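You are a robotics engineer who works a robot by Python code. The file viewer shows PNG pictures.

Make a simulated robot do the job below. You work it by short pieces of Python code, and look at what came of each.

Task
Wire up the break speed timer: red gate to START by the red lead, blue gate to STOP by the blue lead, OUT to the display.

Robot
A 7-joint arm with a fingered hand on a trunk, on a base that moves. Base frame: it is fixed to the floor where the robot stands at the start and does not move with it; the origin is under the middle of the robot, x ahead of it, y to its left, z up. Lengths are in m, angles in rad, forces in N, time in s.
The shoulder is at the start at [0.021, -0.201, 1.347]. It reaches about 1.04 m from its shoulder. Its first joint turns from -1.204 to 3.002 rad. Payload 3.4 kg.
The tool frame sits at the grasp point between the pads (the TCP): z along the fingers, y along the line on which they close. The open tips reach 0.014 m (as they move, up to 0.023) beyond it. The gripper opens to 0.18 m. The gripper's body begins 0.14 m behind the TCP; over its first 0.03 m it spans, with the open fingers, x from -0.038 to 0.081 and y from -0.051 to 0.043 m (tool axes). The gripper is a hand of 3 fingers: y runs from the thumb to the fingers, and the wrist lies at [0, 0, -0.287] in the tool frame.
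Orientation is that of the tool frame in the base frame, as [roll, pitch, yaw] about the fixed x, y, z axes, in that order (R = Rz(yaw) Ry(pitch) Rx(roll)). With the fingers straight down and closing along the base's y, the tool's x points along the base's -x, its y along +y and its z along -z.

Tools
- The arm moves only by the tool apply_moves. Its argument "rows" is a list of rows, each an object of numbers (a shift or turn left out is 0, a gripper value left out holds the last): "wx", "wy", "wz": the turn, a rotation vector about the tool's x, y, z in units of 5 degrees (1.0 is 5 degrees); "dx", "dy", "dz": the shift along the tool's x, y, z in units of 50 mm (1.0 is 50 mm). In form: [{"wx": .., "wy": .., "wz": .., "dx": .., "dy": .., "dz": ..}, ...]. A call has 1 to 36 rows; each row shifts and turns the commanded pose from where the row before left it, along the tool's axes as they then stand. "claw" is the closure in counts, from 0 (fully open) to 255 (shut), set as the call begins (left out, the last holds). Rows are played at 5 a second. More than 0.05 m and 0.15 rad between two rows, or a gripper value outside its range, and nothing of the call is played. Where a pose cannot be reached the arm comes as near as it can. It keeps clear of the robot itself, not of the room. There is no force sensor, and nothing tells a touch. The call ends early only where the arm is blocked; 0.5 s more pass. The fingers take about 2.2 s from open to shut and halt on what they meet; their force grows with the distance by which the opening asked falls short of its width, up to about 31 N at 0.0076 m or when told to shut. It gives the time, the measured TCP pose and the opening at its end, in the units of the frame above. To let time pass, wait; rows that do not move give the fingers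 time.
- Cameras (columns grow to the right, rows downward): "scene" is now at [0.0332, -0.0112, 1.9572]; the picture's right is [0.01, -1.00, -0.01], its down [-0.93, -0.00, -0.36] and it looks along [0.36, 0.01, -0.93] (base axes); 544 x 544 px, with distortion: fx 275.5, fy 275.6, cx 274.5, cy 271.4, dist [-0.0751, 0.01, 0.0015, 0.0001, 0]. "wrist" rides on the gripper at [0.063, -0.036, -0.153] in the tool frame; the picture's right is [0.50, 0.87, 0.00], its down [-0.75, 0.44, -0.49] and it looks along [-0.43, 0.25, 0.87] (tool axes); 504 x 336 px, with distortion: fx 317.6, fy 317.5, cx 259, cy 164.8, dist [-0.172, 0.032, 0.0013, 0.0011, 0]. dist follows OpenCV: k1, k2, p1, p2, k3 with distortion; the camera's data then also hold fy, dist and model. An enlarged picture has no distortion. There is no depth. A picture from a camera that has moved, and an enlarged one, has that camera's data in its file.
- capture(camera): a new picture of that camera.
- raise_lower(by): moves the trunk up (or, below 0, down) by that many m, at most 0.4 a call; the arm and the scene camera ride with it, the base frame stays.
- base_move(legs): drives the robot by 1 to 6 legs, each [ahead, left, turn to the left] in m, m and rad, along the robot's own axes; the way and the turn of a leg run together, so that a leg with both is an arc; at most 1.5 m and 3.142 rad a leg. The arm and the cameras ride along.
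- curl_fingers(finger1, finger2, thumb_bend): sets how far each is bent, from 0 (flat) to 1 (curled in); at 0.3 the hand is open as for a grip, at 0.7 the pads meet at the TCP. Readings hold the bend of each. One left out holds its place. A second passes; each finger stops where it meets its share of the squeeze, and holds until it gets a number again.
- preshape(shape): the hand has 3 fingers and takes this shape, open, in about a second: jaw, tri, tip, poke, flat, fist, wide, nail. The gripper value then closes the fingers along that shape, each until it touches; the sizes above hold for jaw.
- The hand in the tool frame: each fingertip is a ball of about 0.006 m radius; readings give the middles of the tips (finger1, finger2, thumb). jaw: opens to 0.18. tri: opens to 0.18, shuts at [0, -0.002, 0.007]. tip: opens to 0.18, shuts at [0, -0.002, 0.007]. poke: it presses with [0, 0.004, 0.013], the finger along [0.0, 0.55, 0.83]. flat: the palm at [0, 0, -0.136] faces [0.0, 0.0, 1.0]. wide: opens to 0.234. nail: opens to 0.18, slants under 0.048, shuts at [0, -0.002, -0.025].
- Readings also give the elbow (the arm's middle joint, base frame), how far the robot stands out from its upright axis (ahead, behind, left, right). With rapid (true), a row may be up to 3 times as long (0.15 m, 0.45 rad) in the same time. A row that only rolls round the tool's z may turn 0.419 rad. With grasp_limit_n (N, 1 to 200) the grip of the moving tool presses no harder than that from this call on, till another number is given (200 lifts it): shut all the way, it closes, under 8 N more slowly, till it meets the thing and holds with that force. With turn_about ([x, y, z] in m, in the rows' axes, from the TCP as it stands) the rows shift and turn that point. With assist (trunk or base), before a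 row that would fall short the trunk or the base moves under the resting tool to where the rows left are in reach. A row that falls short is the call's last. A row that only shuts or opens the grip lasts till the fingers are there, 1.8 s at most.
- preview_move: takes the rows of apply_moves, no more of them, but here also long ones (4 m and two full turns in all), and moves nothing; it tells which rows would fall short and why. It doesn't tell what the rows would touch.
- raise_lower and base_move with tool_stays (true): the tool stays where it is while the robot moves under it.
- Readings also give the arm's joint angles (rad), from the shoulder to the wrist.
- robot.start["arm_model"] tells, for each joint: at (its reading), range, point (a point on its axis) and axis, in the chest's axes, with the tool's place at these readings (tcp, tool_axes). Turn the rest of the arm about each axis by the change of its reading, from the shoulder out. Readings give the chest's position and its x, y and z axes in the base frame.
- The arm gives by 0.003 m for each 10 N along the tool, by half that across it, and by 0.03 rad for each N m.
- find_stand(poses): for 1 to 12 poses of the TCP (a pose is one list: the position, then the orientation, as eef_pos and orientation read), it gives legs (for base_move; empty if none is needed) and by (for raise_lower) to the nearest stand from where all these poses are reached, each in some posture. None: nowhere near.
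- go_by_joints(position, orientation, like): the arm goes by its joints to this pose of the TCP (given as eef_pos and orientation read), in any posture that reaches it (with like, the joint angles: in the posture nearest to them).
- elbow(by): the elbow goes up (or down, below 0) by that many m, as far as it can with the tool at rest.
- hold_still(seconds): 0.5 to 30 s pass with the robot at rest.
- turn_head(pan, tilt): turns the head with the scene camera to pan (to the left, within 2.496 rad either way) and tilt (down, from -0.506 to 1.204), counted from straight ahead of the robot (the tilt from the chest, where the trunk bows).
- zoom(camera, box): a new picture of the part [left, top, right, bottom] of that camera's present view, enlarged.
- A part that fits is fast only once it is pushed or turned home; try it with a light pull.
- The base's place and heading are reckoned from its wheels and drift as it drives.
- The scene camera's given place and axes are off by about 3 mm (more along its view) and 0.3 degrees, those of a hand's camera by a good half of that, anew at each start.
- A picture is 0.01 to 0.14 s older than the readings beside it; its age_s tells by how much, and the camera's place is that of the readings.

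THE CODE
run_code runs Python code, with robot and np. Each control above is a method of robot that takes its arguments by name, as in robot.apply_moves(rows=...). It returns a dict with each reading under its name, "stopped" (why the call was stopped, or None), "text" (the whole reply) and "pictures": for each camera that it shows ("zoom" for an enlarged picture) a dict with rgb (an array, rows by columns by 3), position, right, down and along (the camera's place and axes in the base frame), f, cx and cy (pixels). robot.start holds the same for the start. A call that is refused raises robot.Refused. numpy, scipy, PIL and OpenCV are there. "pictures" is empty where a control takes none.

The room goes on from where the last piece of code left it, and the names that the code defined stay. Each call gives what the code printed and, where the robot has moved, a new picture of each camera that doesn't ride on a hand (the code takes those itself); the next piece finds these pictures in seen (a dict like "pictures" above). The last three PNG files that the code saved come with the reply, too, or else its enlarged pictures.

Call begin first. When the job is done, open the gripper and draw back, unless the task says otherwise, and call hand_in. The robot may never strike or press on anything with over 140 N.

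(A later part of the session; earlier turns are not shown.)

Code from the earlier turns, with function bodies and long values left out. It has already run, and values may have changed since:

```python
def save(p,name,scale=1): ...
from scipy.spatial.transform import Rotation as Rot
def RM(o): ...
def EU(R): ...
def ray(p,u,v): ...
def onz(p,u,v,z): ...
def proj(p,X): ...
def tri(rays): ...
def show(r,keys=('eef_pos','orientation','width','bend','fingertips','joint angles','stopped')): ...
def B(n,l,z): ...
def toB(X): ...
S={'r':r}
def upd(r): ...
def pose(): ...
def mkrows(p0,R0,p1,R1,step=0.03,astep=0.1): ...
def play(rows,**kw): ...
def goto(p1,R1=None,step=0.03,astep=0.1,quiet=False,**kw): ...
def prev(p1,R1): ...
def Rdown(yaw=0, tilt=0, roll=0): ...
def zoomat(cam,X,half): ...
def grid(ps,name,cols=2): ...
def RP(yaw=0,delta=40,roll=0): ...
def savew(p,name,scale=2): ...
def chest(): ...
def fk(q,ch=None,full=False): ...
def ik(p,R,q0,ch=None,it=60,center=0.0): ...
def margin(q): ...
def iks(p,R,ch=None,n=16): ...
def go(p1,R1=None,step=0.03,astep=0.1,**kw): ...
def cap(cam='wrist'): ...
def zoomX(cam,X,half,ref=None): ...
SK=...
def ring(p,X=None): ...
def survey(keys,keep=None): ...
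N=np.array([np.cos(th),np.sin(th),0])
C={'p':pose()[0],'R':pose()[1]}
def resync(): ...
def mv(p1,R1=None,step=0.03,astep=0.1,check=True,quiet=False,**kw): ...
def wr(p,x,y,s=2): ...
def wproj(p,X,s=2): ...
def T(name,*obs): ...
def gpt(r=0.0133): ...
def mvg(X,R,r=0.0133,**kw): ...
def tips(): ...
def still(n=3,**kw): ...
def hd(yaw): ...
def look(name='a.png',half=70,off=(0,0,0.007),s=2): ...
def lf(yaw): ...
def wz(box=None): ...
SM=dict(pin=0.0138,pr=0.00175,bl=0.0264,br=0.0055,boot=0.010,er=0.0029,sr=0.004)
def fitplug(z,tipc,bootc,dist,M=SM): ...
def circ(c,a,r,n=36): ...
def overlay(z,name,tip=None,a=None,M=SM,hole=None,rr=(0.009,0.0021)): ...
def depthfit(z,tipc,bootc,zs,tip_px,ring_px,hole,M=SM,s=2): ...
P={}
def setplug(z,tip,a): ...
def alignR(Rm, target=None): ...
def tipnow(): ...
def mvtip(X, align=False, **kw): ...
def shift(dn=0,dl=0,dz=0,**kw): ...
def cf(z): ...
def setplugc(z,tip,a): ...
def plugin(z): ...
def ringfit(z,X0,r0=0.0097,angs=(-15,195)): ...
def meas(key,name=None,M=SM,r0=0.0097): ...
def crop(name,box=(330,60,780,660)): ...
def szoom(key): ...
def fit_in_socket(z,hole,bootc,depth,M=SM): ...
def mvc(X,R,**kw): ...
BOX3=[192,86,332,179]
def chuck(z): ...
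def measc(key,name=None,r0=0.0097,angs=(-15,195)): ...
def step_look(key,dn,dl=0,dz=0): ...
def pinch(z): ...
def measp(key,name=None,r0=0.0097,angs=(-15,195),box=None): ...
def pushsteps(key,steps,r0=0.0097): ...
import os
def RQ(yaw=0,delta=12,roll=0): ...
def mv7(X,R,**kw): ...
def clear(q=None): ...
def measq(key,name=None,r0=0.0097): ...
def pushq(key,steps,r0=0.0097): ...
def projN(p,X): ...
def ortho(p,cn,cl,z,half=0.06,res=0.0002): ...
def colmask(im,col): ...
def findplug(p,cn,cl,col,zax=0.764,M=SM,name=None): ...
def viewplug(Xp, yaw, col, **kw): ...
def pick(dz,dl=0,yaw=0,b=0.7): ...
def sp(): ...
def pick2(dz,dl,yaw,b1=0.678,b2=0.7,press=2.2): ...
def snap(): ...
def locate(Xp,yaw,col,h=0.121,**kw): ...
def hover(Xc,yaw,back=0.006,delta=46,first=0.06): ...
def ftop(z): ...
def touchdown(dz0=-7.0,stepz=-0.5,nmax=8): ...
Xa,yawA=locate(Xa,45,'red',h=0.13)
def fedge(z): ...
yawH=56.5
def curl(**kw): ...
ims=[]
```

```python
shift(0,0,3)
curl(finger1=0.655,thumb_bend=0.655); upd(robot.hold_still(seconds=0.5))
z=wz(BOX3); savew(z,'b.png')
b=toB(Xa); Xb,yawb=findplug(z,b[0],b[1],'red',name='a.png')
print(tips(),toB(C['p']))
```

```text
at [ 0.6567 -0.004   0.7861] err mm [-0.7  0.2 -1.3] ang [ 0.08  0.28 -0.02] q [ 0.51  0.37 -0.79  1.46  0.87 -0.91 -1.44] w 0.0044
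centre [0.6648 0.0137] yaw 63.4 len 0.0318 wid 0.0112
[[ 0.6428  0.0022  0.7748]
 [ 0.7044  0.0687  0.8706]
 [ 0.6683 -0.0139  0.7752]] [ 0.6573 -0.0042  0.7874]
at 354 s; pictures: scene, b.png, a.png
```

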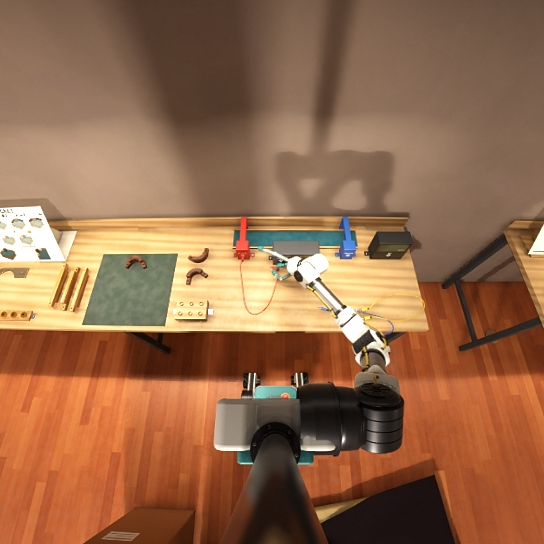

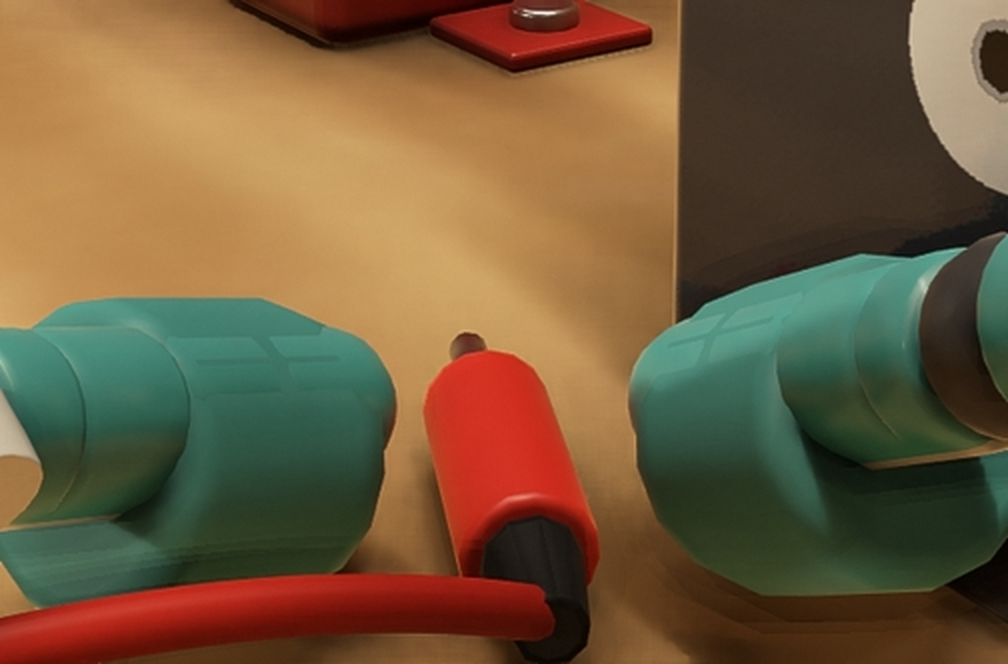

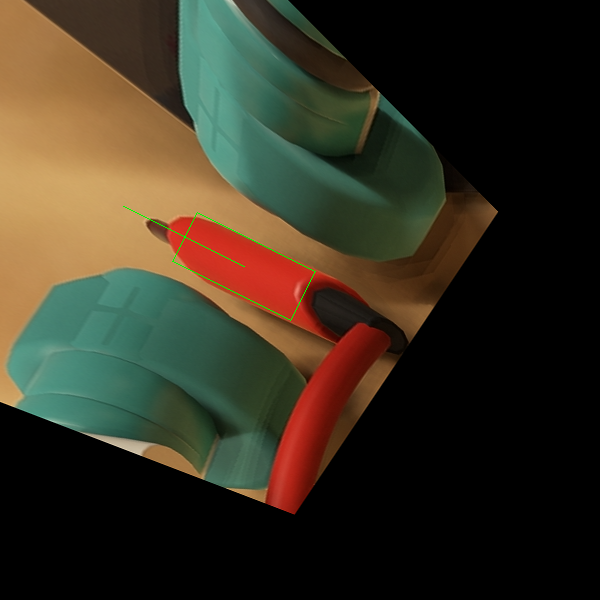

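```python
ims=[]
curl(finger1=0.662,thumb_bend=0.662)
f0=ftop(wz(BOX3))
shift(0,0,-8.5,quiet=True)
for i in range(6):
    d=ftop(wz(BOX3))-f0; print(round(C['p'][2],4),d.round(2))
    if d.max()<-0.35 or d.min()<-1.6: break
    shift(0,0,-0.7,quiet=True)
snap()
curl(finger1=0.692,thumb_bend=0.692); snap()
upd(robot.hold_still(seconds=1)); snap()
grid(ims,'a.png',3)
```

```text
0.7789 [-0.   -0.01]
0.7782 [-0.26 -0.27]
0.7775 [-0.57 -0.4 ]
  tips [0.767 0.768] [[0.0128, 0.0079, 0.0082], [-0.1046, 0.0609, -0.0045], [0.0, -0.0151, 0.0064]] 26.4 [0.66, 0.12, 0.66] 0.0116
  tips [0.7686 0.7665] [[0.0073, 0.0043, 0.0073], [-0.1046, 0.0609, -0.0045], [-0.0002, -0.0107, 0.0091]] 16.9 [0.69, 0.12, 0.7] 0.0024
  tips [0.7688 0.7667] [[0.0073, 0.0043, 0.0073], [-0.1046, 0.0609, -0.0045], [-0.0002, -0.0107, 0.0091]] 16.9 [0.69, 0.12, 0.7] 0.0024
at 360 s; pictures: scene, a.png
```

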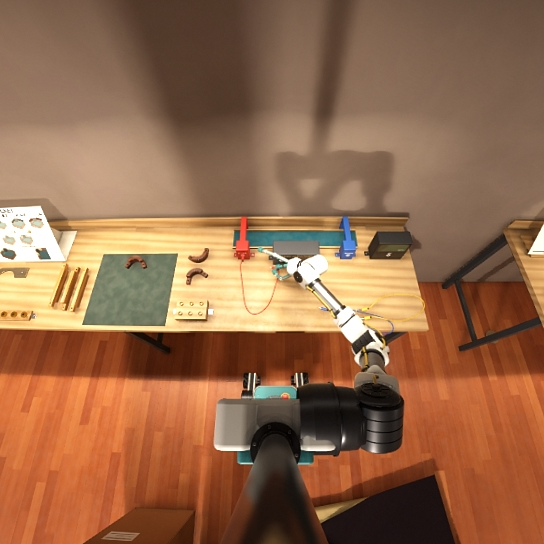

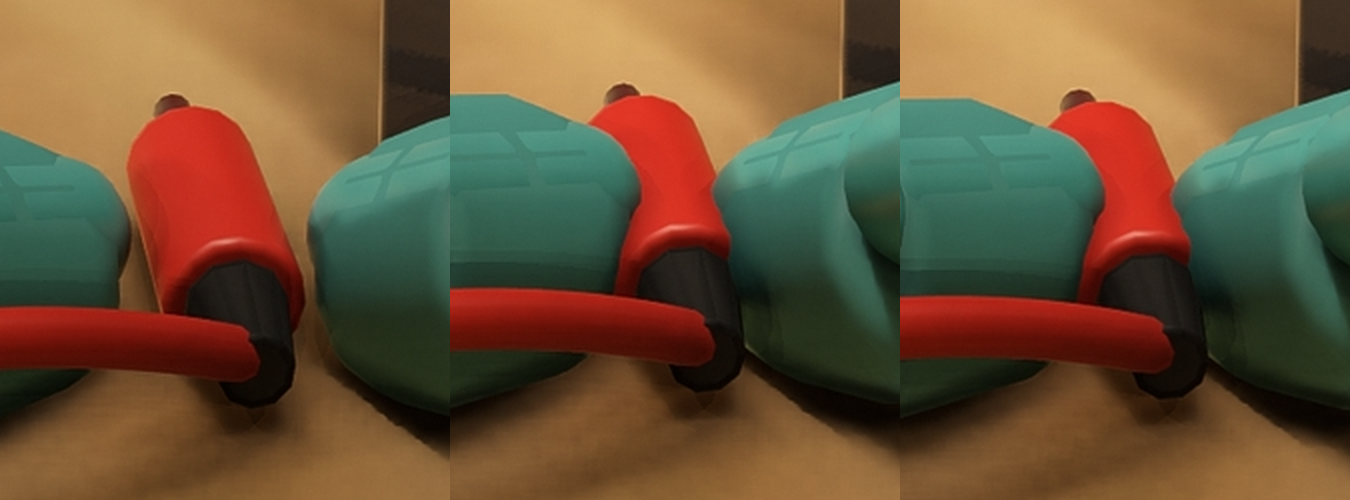

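```python
ims=[]
shift(0,0,6,step=0.002); upd(robot.hold_still(seconds=1)); snap()
shift(-30,0,0,step=0.008); snap()
shift(-30,0,0,step=0.008); upd(robot.hold_still(seconds=2)); snap()
grid(ims,'a.png',3)
```

```text
at [ 0.6567 -0.0022  0.7839] err mm [-0.7  1.9  0.4] ang [ 0.01  0.19 -0.26] q [ 0.51  0.37 -0.8   1.46  0.87 -0.9  -1.45] w 0.0023
  tips [0.7734 0.7721] [[0.0094, 0.0007, 0.0073], [-0.1046, 0.0609, -0.0045], [0.0002, -0.0132, 0.0098]] 16.9 [0.69, 0.12, 0.69] 0.0023
at [ 0.6276 -0.0029  0.7839] err mm [0.3 1.3 0.4] ang [0.12 0.17 0.03] q [ 0.44  0.4  -0.8   1.56  0.81 -0.91 -1.39] w 0.0023
  tips [0.7733 0.772 ] [[0.0094, 0.0007, 0.0073], [-0.1046, 0.0609, -0.0045], [0.0002, -0.0132, 0.0098]] 16.9 [0.69, 0.12, 0.69] 0.0023
at [ 0.5964 -0.0031  0.7851] err mm [-0.9  1.1  1.6] ang [ 0.07  0.33 -0.08] q [ 0.38  0.44 -0.8   1.66  0.76 -0.92 -1.34] w 0.0023
  tips [0.7745 0.7732] [[0.0094, 0.0007, 0.0073], [-0.1046, 0.0609, -0.0045], [0.0002, -0.0132, 0.0098]] 16.9 [0.69, 0.12, 0.69] 0.0023
at 366 s; pictures: scene, a.png
```

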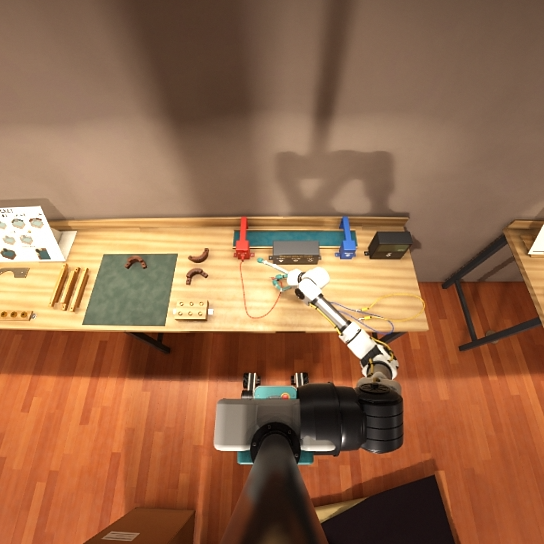

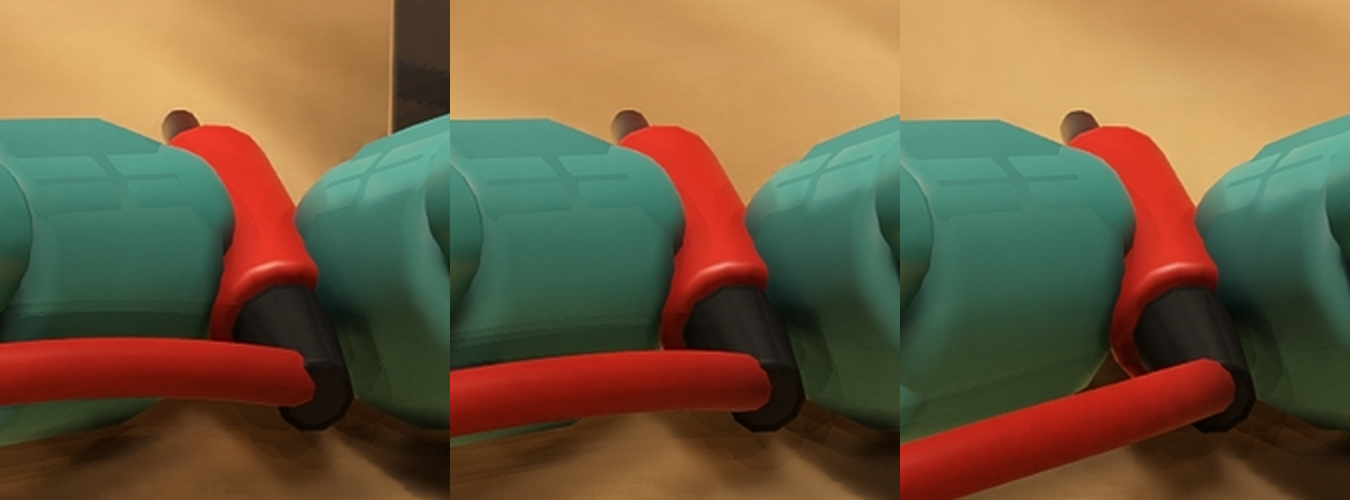

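```python
shift(0,0,35,step=0.007); upd(robot.hold_still(seconds=0.5))
BOX=[200,96,300,162]
z=wz(BOX); savew(z,'a.png')
zs=zoomX('scene',B(0.645,-0.005,0.805),22); save(zs,'b.png',2)
print(proj(zs,SK['START'])*2,proj(zs,SK['STOP'])*2)
```

```text
at [ 0.5951 -0.0027  0.8194] err mm [-2.2  1.5  0.9] ang [ 0.15  0.36 -0.01] q [ 0.39  0.45 -0.77  1.75  0.76 -0.99 -1.3 ] w 0.0022
[662.0193 380.4634] [1025.1644  378.5248]
at 368 s; pictures: scene, a.png, b.png
```

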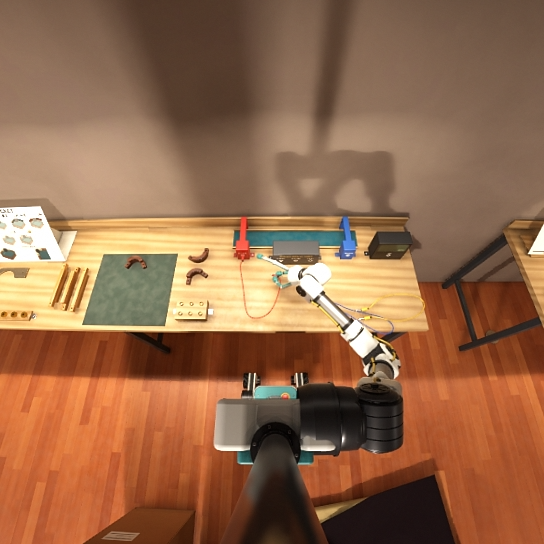

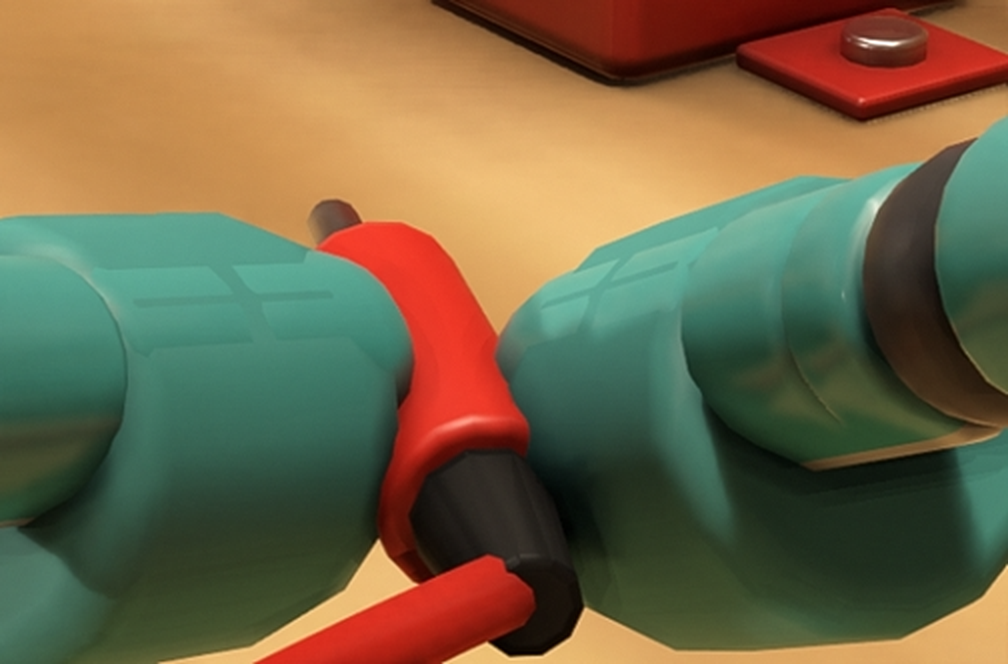

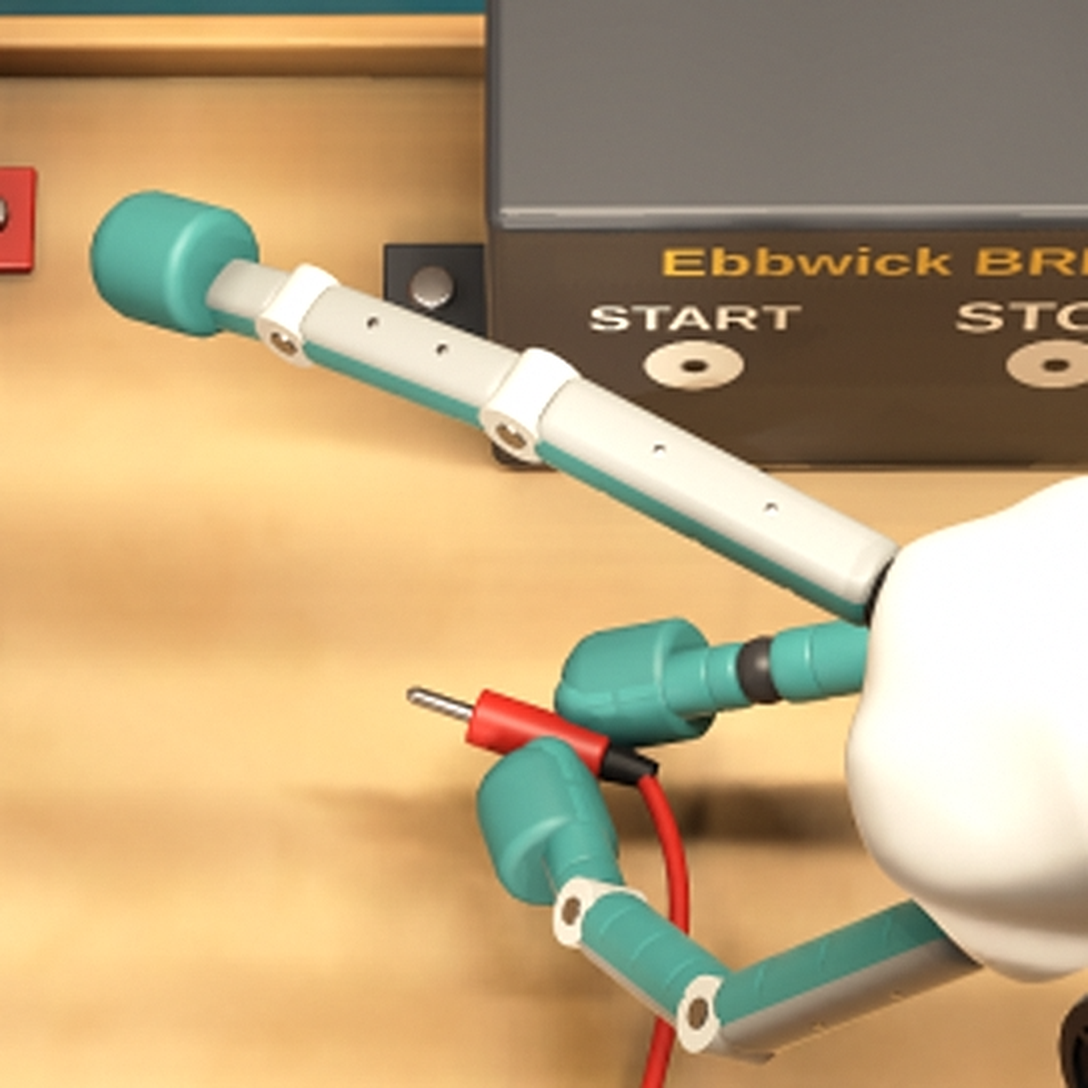

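```python
tc,bc=(333,225),(528,605)
res,DIST=depthfit(z,tc,bc,zs,(406,691),(693,365),SK['START']); print(res,DIST)
tip,a=fitplug(z,tc,bc,DIST); setplugc(z,tip,a); overlay(z,'b.png',tip,a)
def rotto(X,nseg=3):
    # turn the plug square to the faces while its tip goes to X
    p,R=pose(); dR=alignR(R); rv=Rot.from_matrix(dR).as_rotvec(); R0=C['R'].copy()
    t0=C['p']+C['R']@P['t']; t1=t0+(X-tipnow())
    for i in range(1,nseg+1):
        R1=Rot.from_rotvec(rv*i/nseg).as_matrix()@R0
        mv(t0+(t1-t0)*i/nseg-R1@P['t'],R1,step=0.012,astep=0.05,quiet=i<nseg)
rotto(SK['START']-N*0.035)
e,z=meas('START'); shift(e[0]-18,e[1],e[2]); upd(robot.hold_still(seconds=0.5)); e,z=meas('START','a.png'); show(S['r'])
```

```text
7.0796155741841185 0.2044000000000007
tip [0.6091 0.0266 0.8056] yaw,pitch [69.53  0.84] tool [-0.0105  0.0112  0.0316] [-0.5223  0.5623  0.6411]
at [ 0.6141 -0.0262  0.8195] err mm [-1.7  1.5 -0.1] ang [0.14 0.45 0.14] q [ 0.17 -0.12 -0.6   1.54 -0.53 -1.26 -0.17] w 0.0016
hole - tip (n,l,z) mm [33.08  0.37  2.54] ring r 9.64 9 plug yaw,pitch [ 0.32 -0.29]
at [ 0.6297 -0.0268  0.8243] err mm [-1.2  0.6  2.2] ang [0.17 0.42 0.11] q [ 0.21 -0.13 -0.59  1.5  -0.52 -1.25 -0.18] w 0.0016
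hole - tip (n,l,z) mm [18.76 -0.42 -2.4 ] ring r 9.67 40 plug yaw,pitch [ 0.18 -0.32]
eef_pos [0.5543, 0.3, 0.8244] | orientation [2.729, 0.595, 2.799] | width 0.0016 | bend [0.69, 0.12, 0.69] | fingertips [[0.0091, -0.0006, 0.0072], [-0.1046, 0.0609, -0.0045], [0.0002, -0.0132, 0.0098]] | joint angles [0.208, -0.126, -0.59, 1.503, -0.517, -1.255, -0.176] | stopped None |
at 377 s; pictures: scene, b.png, a.png
```

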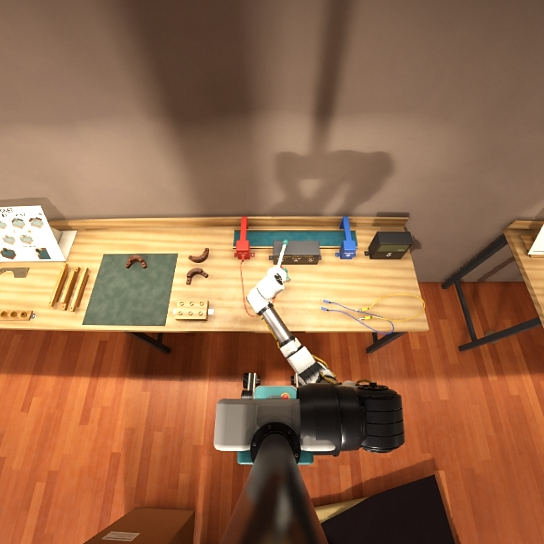

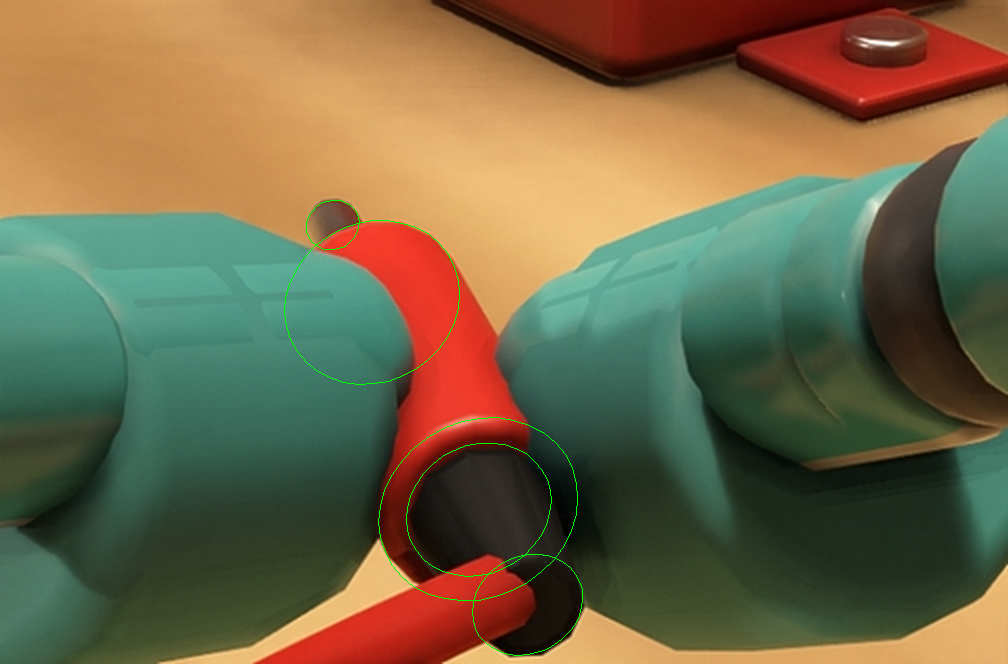

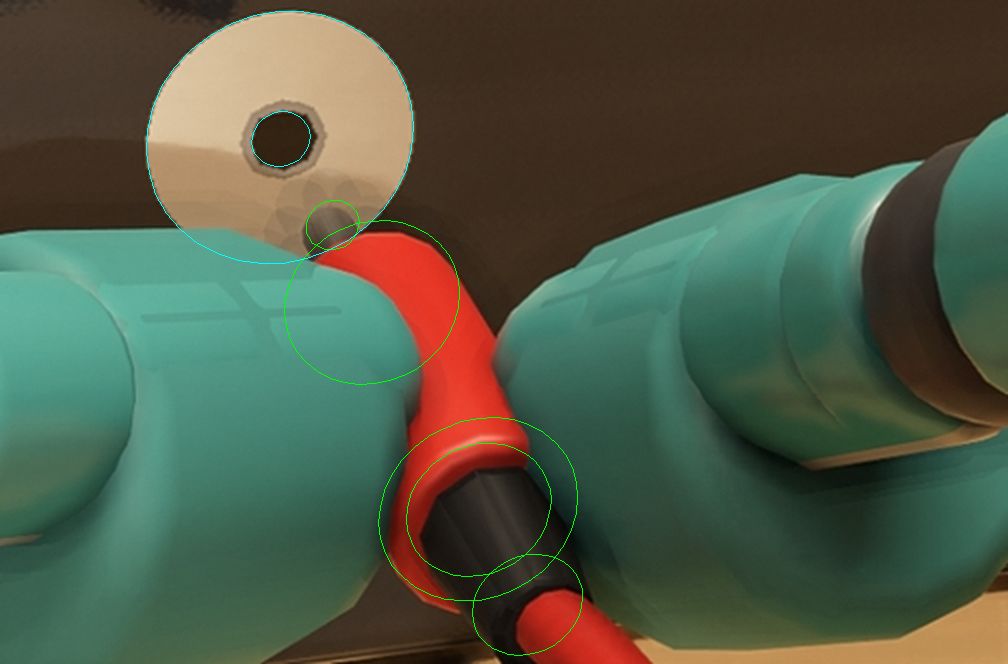

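```python
print(clear())
BOX=[200,90,316,167]
z=wz(BOX); savew(z,'a.png')
```

```text
{'block': array([0.417, 0.07 , 1.008]), 'ax6': array([ 0.42, -0.76,  0.5 ]), 'wrist': array([0.445, 0.02 , 1.041]), 'fore': array([ 0.221, -0.065,  0.968]), 'elbow': array([ 0.124, -0.131,  0.98 ])}
at 377 s; pictures: a.png
```

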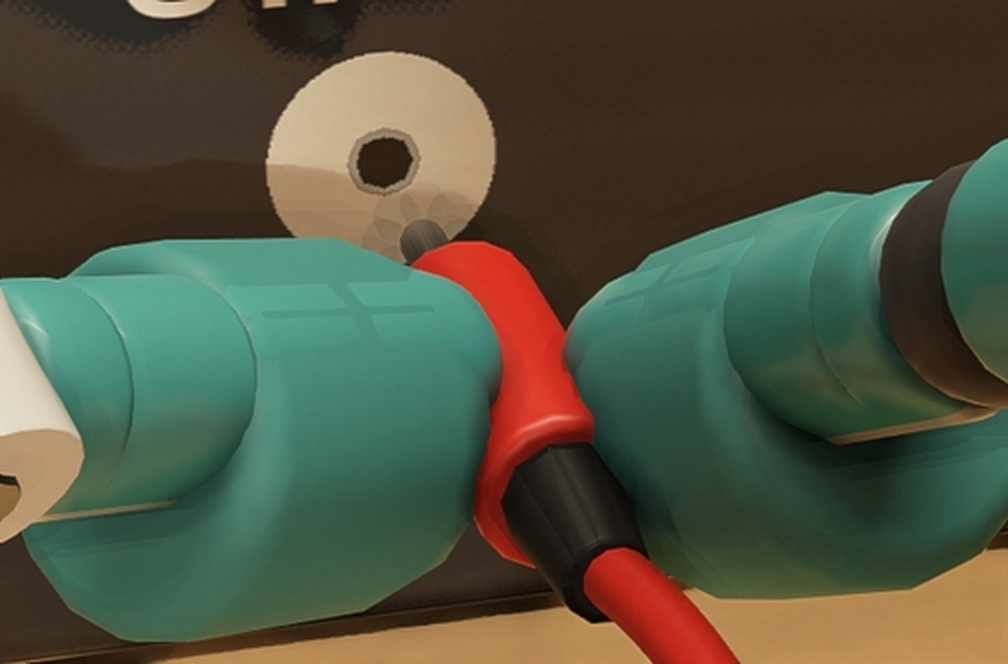

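```python
tc,bc=(422,242),(606,581)
tip,a=fitplug(z,tc,bc,DIST); setplugc(z,tip,a); overlay(z,'b.png',tip,a)
rotto(tipnow(),1)
e,z=meas('START'); shift(e[0]-9,e[1],e[2]); e,z=meas('START')
shift(e[0]-4.5,e[1],e[2]); upd(robot.hold_still(seconds=0.5)); e,z=meas('START','a.png')
```

```text
tip [ 0.6616 -0.029   0.8072] yaw,pitch [1.5  0.81] tool [-0.0087  0.0105  0.0337] [-0.518   0.5879  0.6213]
at [ 0.6295 -0.0239  0.8237] err mm [-1.6  2.6  1.1] ang [0.18 0.15 0.18] q [ 0.22 -0.14 -0.58  1.49 -0.53 -1.27 -0.16] w 0.0016
hole - tip (n,l,z) mm [17.89 -1.05 -2.15] ring r 9.64 50 plug yaw,pitch [0.04 0.2 ]
at [ 0.638  -0.0245  0.8205] err mm [-2.   3.   0.1] ang [0.29 0.29 0.09] q [ 0.24 -0.14 -0.58  1.45 -0.52 -1.26 -0.15] w 0.0016
hole - tip (n,l,z) mm [9.89 0.33 1.33] ring r 9.62 50 plug yaw,pitch [-0.02  0.15]
at [ 0.6425 -0.0254  0.8216] err mm [-2.9  1.9 -0.2] ang [0.09 0.08 0.06] q [ 0.25 -0.14 -0.58  1.44 -0.52 -1.26 -0.16] w 0.0016
hole - tip (n,l,z) mm [ 4.7   0.45 -0.52] ring r 9.65 48 plug yaw,pitch [0.06 0.19]
at 380 s; pictures: scene, b.png, a.png
```

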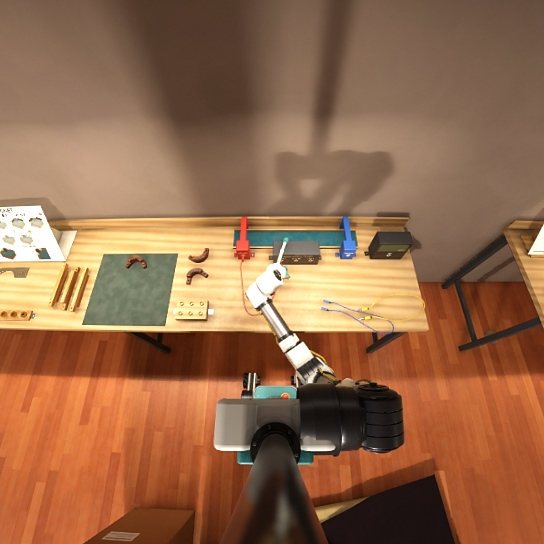

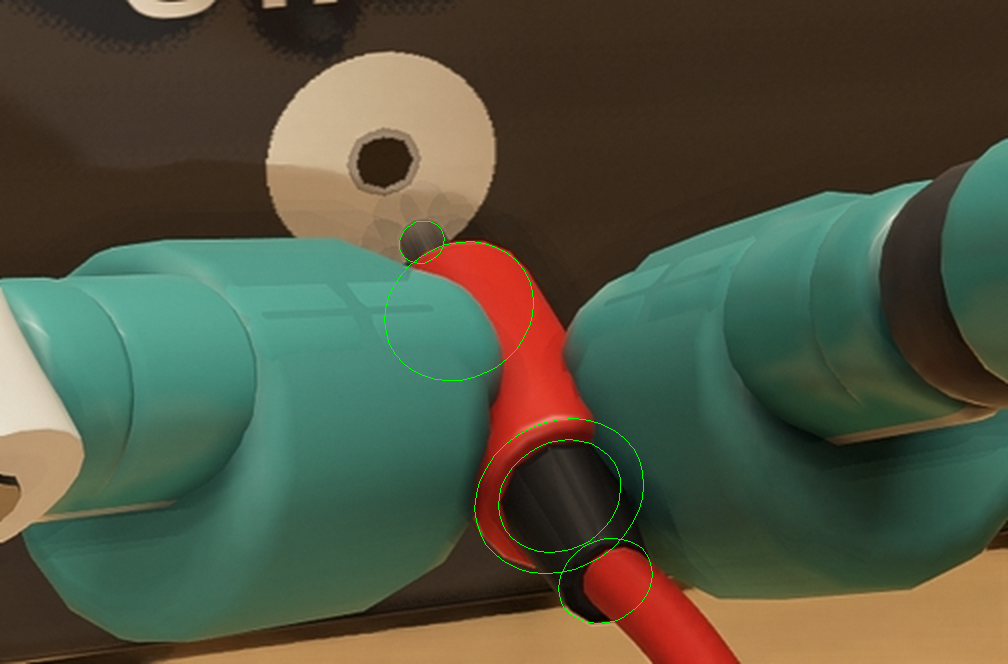

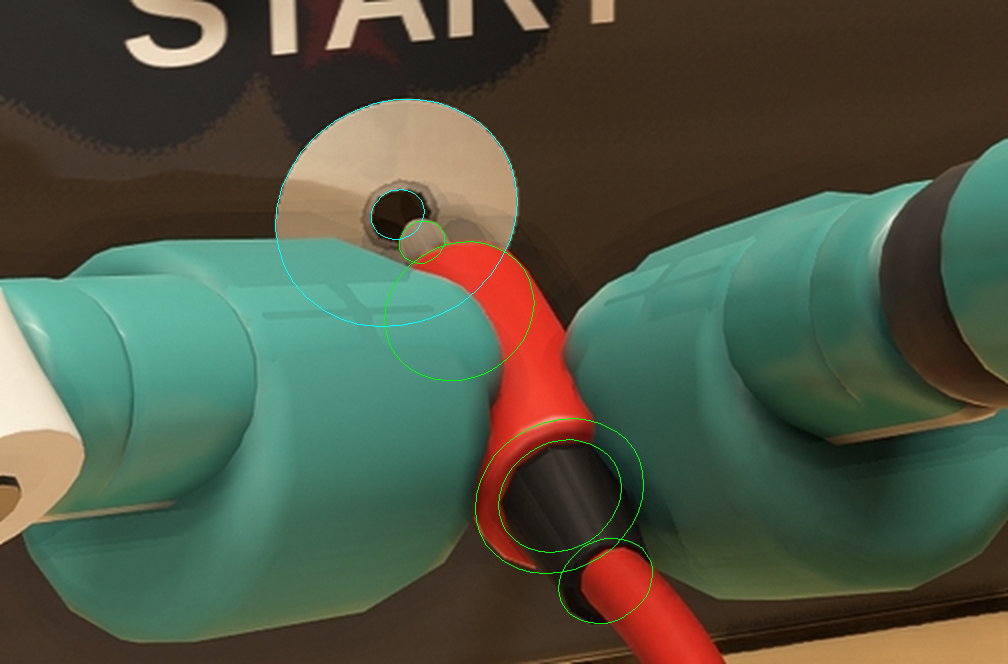

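```python
ims=[]
def adv(key,dn,dl=0,dz=0,M=SM,r0=0.0097,box=(250,90,700,640)):
    shift(dn,dl,dz,quiet=True); e,z=meas(key,'t.png',M,r0); ims.append(crop('t.png',box)); os.remove('t.png'); print('    lag',(toB(pose()[0]-C['p'])*1000).round(1),S['r']['fingertips']); return e
e=adv('START',3,0.4,-0.3)
e=adv('START',2.5,0.6*e[1],0.6*e[2])
e=adv('START',2.5,0.3*e[1],0.3*e[2])
grid(ims,'a.png',3)
```

```text
hole - tip (n,l,z) mm [ 1.3  -0.46 -0.1 ] ring r 9.6 46 plug yaw,pitch [0.07 0.2 ]
    lag [-2.1  1.8  0.1] [[0.0091, -0.0006, 0.0072], [-0.1046, 0.0609, -0.0045], [0.0002, -0.0132, 0.0098]]
hole - tip (n,l,z) mm [-1.54  0.08  0.44] ring r 9.56 45 plug yaw,pitch [0.12 0.15]
    lag [-1.6  1.2 -0.3] [[0.0091, -0.0006, 0.0072], [-0.1046, 0.0609, -0.0045], [0.0002, -0.0132, 0.0098]]
hole - tip (n,l,z) mm [-2.45 -0.   -0.55] ring r 9.68 43 plug yaw,pitch [-0.07  0.18]
    lag [-0.5  1.3  0.3] [[0.0091, -0.0006, 0.0072], [-0.1046, 0.0609, -0.0045], [0.0002, -0.0132, 0.0098]]
at 382 s; pictures: scene, a.png
```

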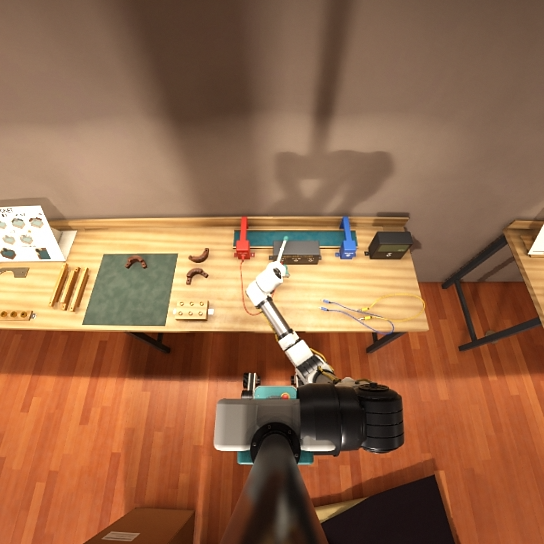

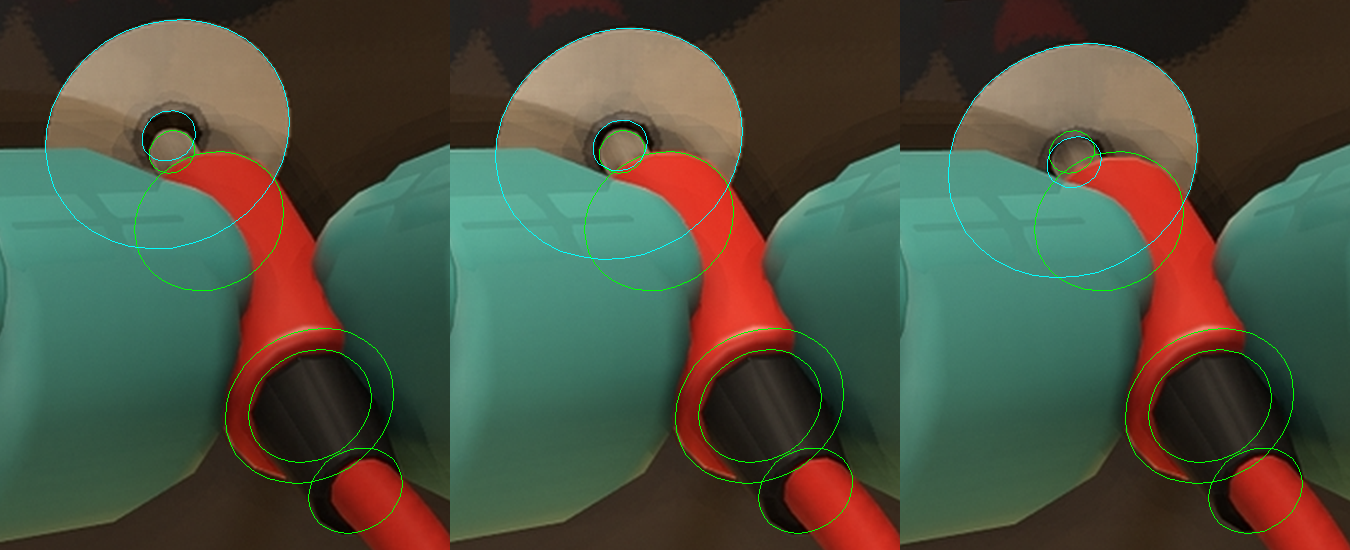

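```python
ims=[]
e=adv('START',1.5,0,-0.6)
e=adv('START',1.5,0,0)
e=adv('START',1.5,0,0)
grid(ims,'a.png',3)
```

```text
hole - tip (n,l,z) mm [-5.31  0.25  0.79] ring r 9.56 43 plug yaw,pitch [0.1  0.16]
    lag [-3.3  2.  -0. ] [[0.0107, 0.0004, 0.0064], [-0.1046, 0.0609, -0.0045], [-0.0001, -0.0131, 0.01]]
hole - tip (n,l,z) mm [-6.43  0.13  0.83] ring r 9.54 44 plug yaw,pitch [0.05 0.18]
    lag [-2.8  2.  -0.8] [[0.0101, -0.0009, 0.0069], [-0.1046, 0.0609, -0.0045], [-0.0001, -0.0131, 0.01]]
hole - tip (n,l,z) mm [-6.81 -0.21 -0.08] ring r 9.64 44 plug yaw,pitch [-0.05  0.15]
    lag [-2.   1.2  0.3] [[0.011, -0.0033, 0.0075], [-0.1046, 0.0609, -0.0045], [0.0006, -0.0125, 0.0096]]
at 384 s; pictures: scene, a.png
```

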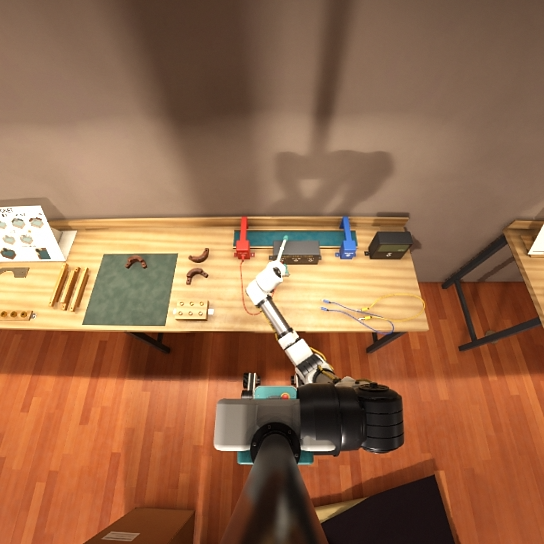

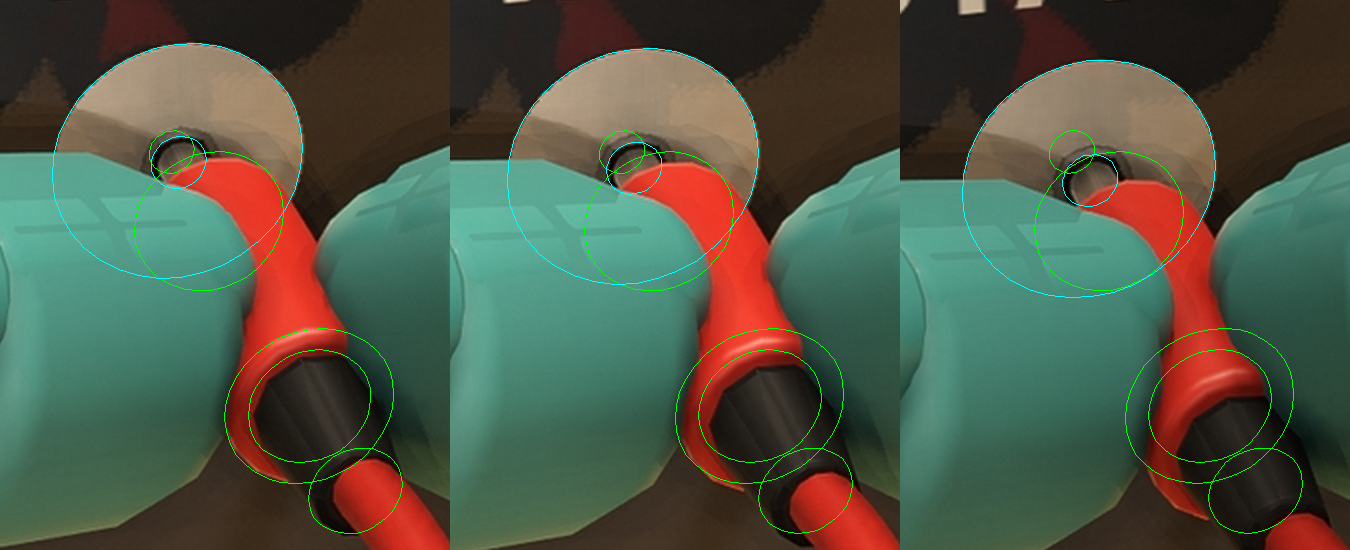

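```python
curl(finger1=0.63,thumb_bend=0.63); upd(robot.hold_still(seconds=0.5))
z=wz(BOX); savew(z,'a.png'); grid([szoom('START')],'b.png',1)
```

```text
at 385 s; pictures: scene, a.png, b.png
```

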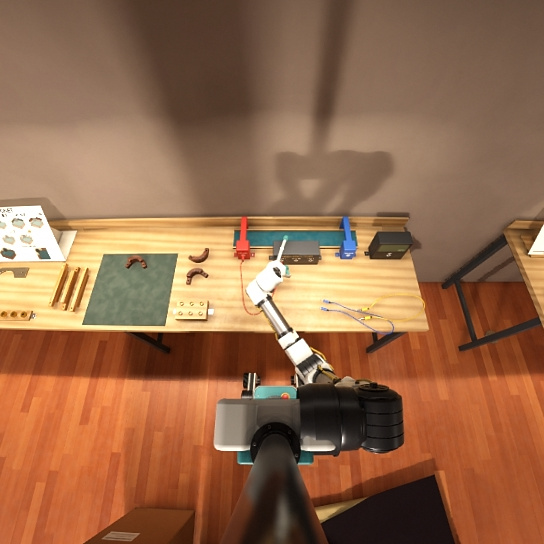

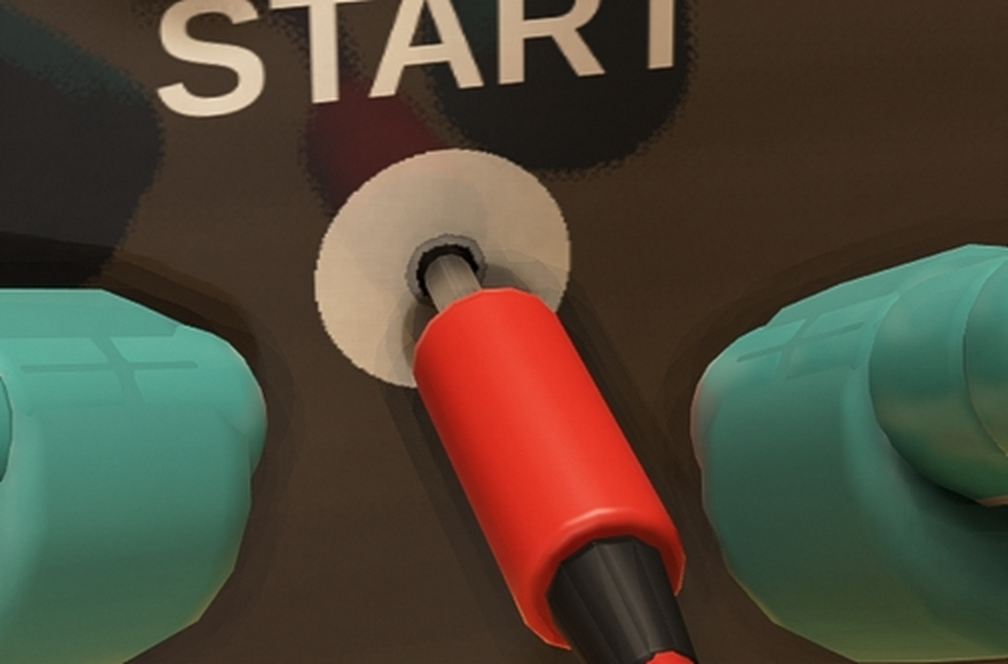

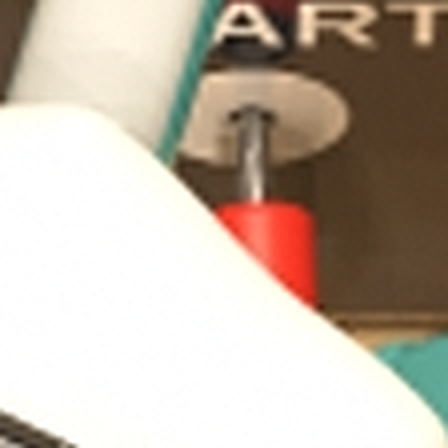

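```python
BOX4=[192,66,332,159]
za=wz(BOX4); savew(za,'a.png'); upd(robot.hold_still(seconds=2)); zb=wz(BOX4); savew(zb,'b.png')
```

```text
at 387 s; pictures: scene, a.png, b.png
```

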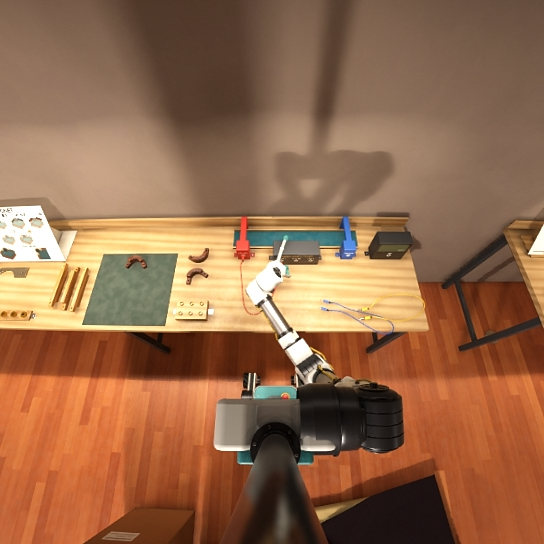

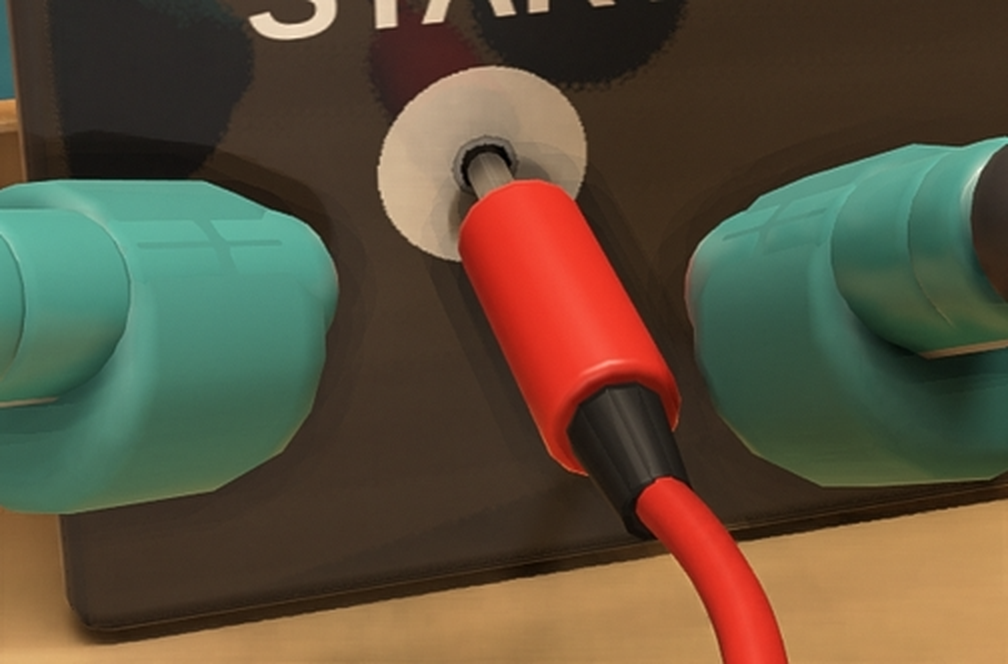

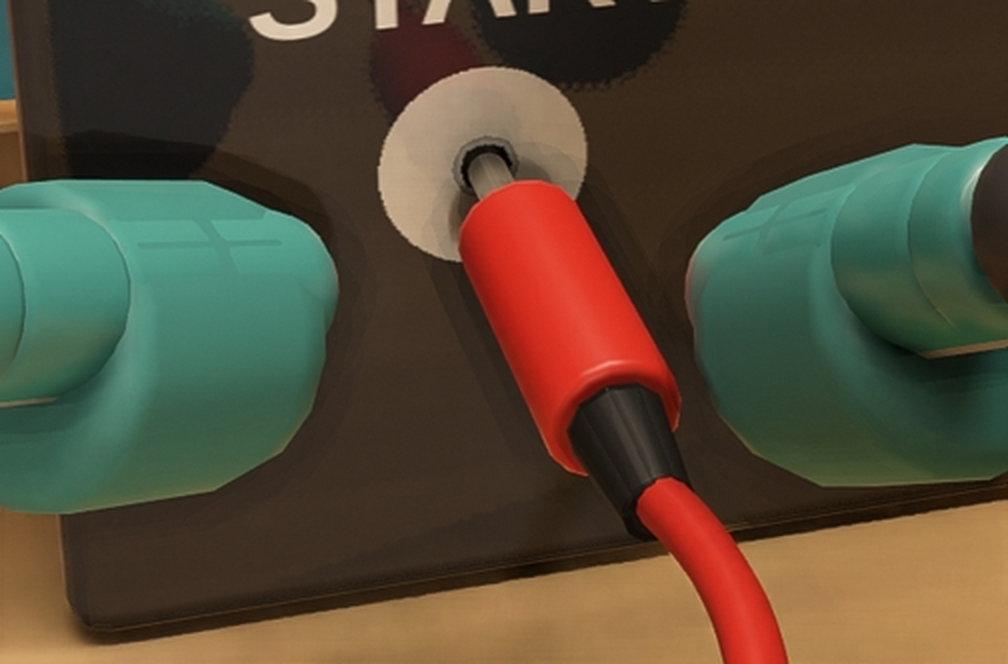

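```python
H,rad,n=ringfit(zb,SK['START']); print(toB(H-SK['START'])*1000,rad,n)
tip,a=fit_in_socket(zb,H,(659,505),0.0025); overlay(zb,'b.png',tip,a,hole=H,rr=(rad,0.0021))
AXs=a.copy()
shift(-5,0,30,step=0.008); shift(-50,0,35,step=0.02)
r=still(10,claw=218)
r=upd(robot.elbow(by=0.12)); print(r['text'][:60]); show(r); print(clear(), toB(pose()[0]-C['p'])*1000)
```

```text
[-0.      0.2745 -1.6611] 0.009663656567009416 50
yaw,pitch [1.81 5.92]
at [ 0.6526 -0.0257  0.8495] err mm [-0.4  1.4 -1.4] ang [0.3  0.18 0.1 ] q [ 0.28 -0.16 -0.56  1.48 -0.5  -1.31 -0.2 ] w 0.0244
at [ 0.6014 -0.0256  0.8862] err mm [-1.5  1.4  0.3] ang [0.33 0.14 0.18] q [ 0.18 -0.16 -0.6   1.69 -0.55 -1.44 -0.25] w 0.0244
time_s: 396.1
eef_pos: [0.5274, 0.2882, 0.8865]
orientation:
eef_pos [0.5274, 0.2882, 0.8865] | orientation [2.738, 0.589, 2.776] | width 0.0253 | bend [0.64, 0.64, 0.64] | fingertips [[0.0176, 0.0109, 0.007], [-0.0169, 0.0099, 0.0076], [-0.0003, -0.02, 0.0069]] | joint angles [0.826, 0.387, -1.494, 1.826, 0.148, -1.613, 0.63] | stopped None | 
{'block': array([0.369, 0.033, 1.064]), 'ax6': array([ 0.76, -0.09,  0.64]), 'wrist': array([0.419, 0.027, 1.107]), 'fore': array([ 0.334, -0.206,  1.073]), 'elbow': array([ 0.293, -0.314,  1.099])} [-2.358   4.0539  0.5612]
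at 396 s; pictures: scene, b.png
```

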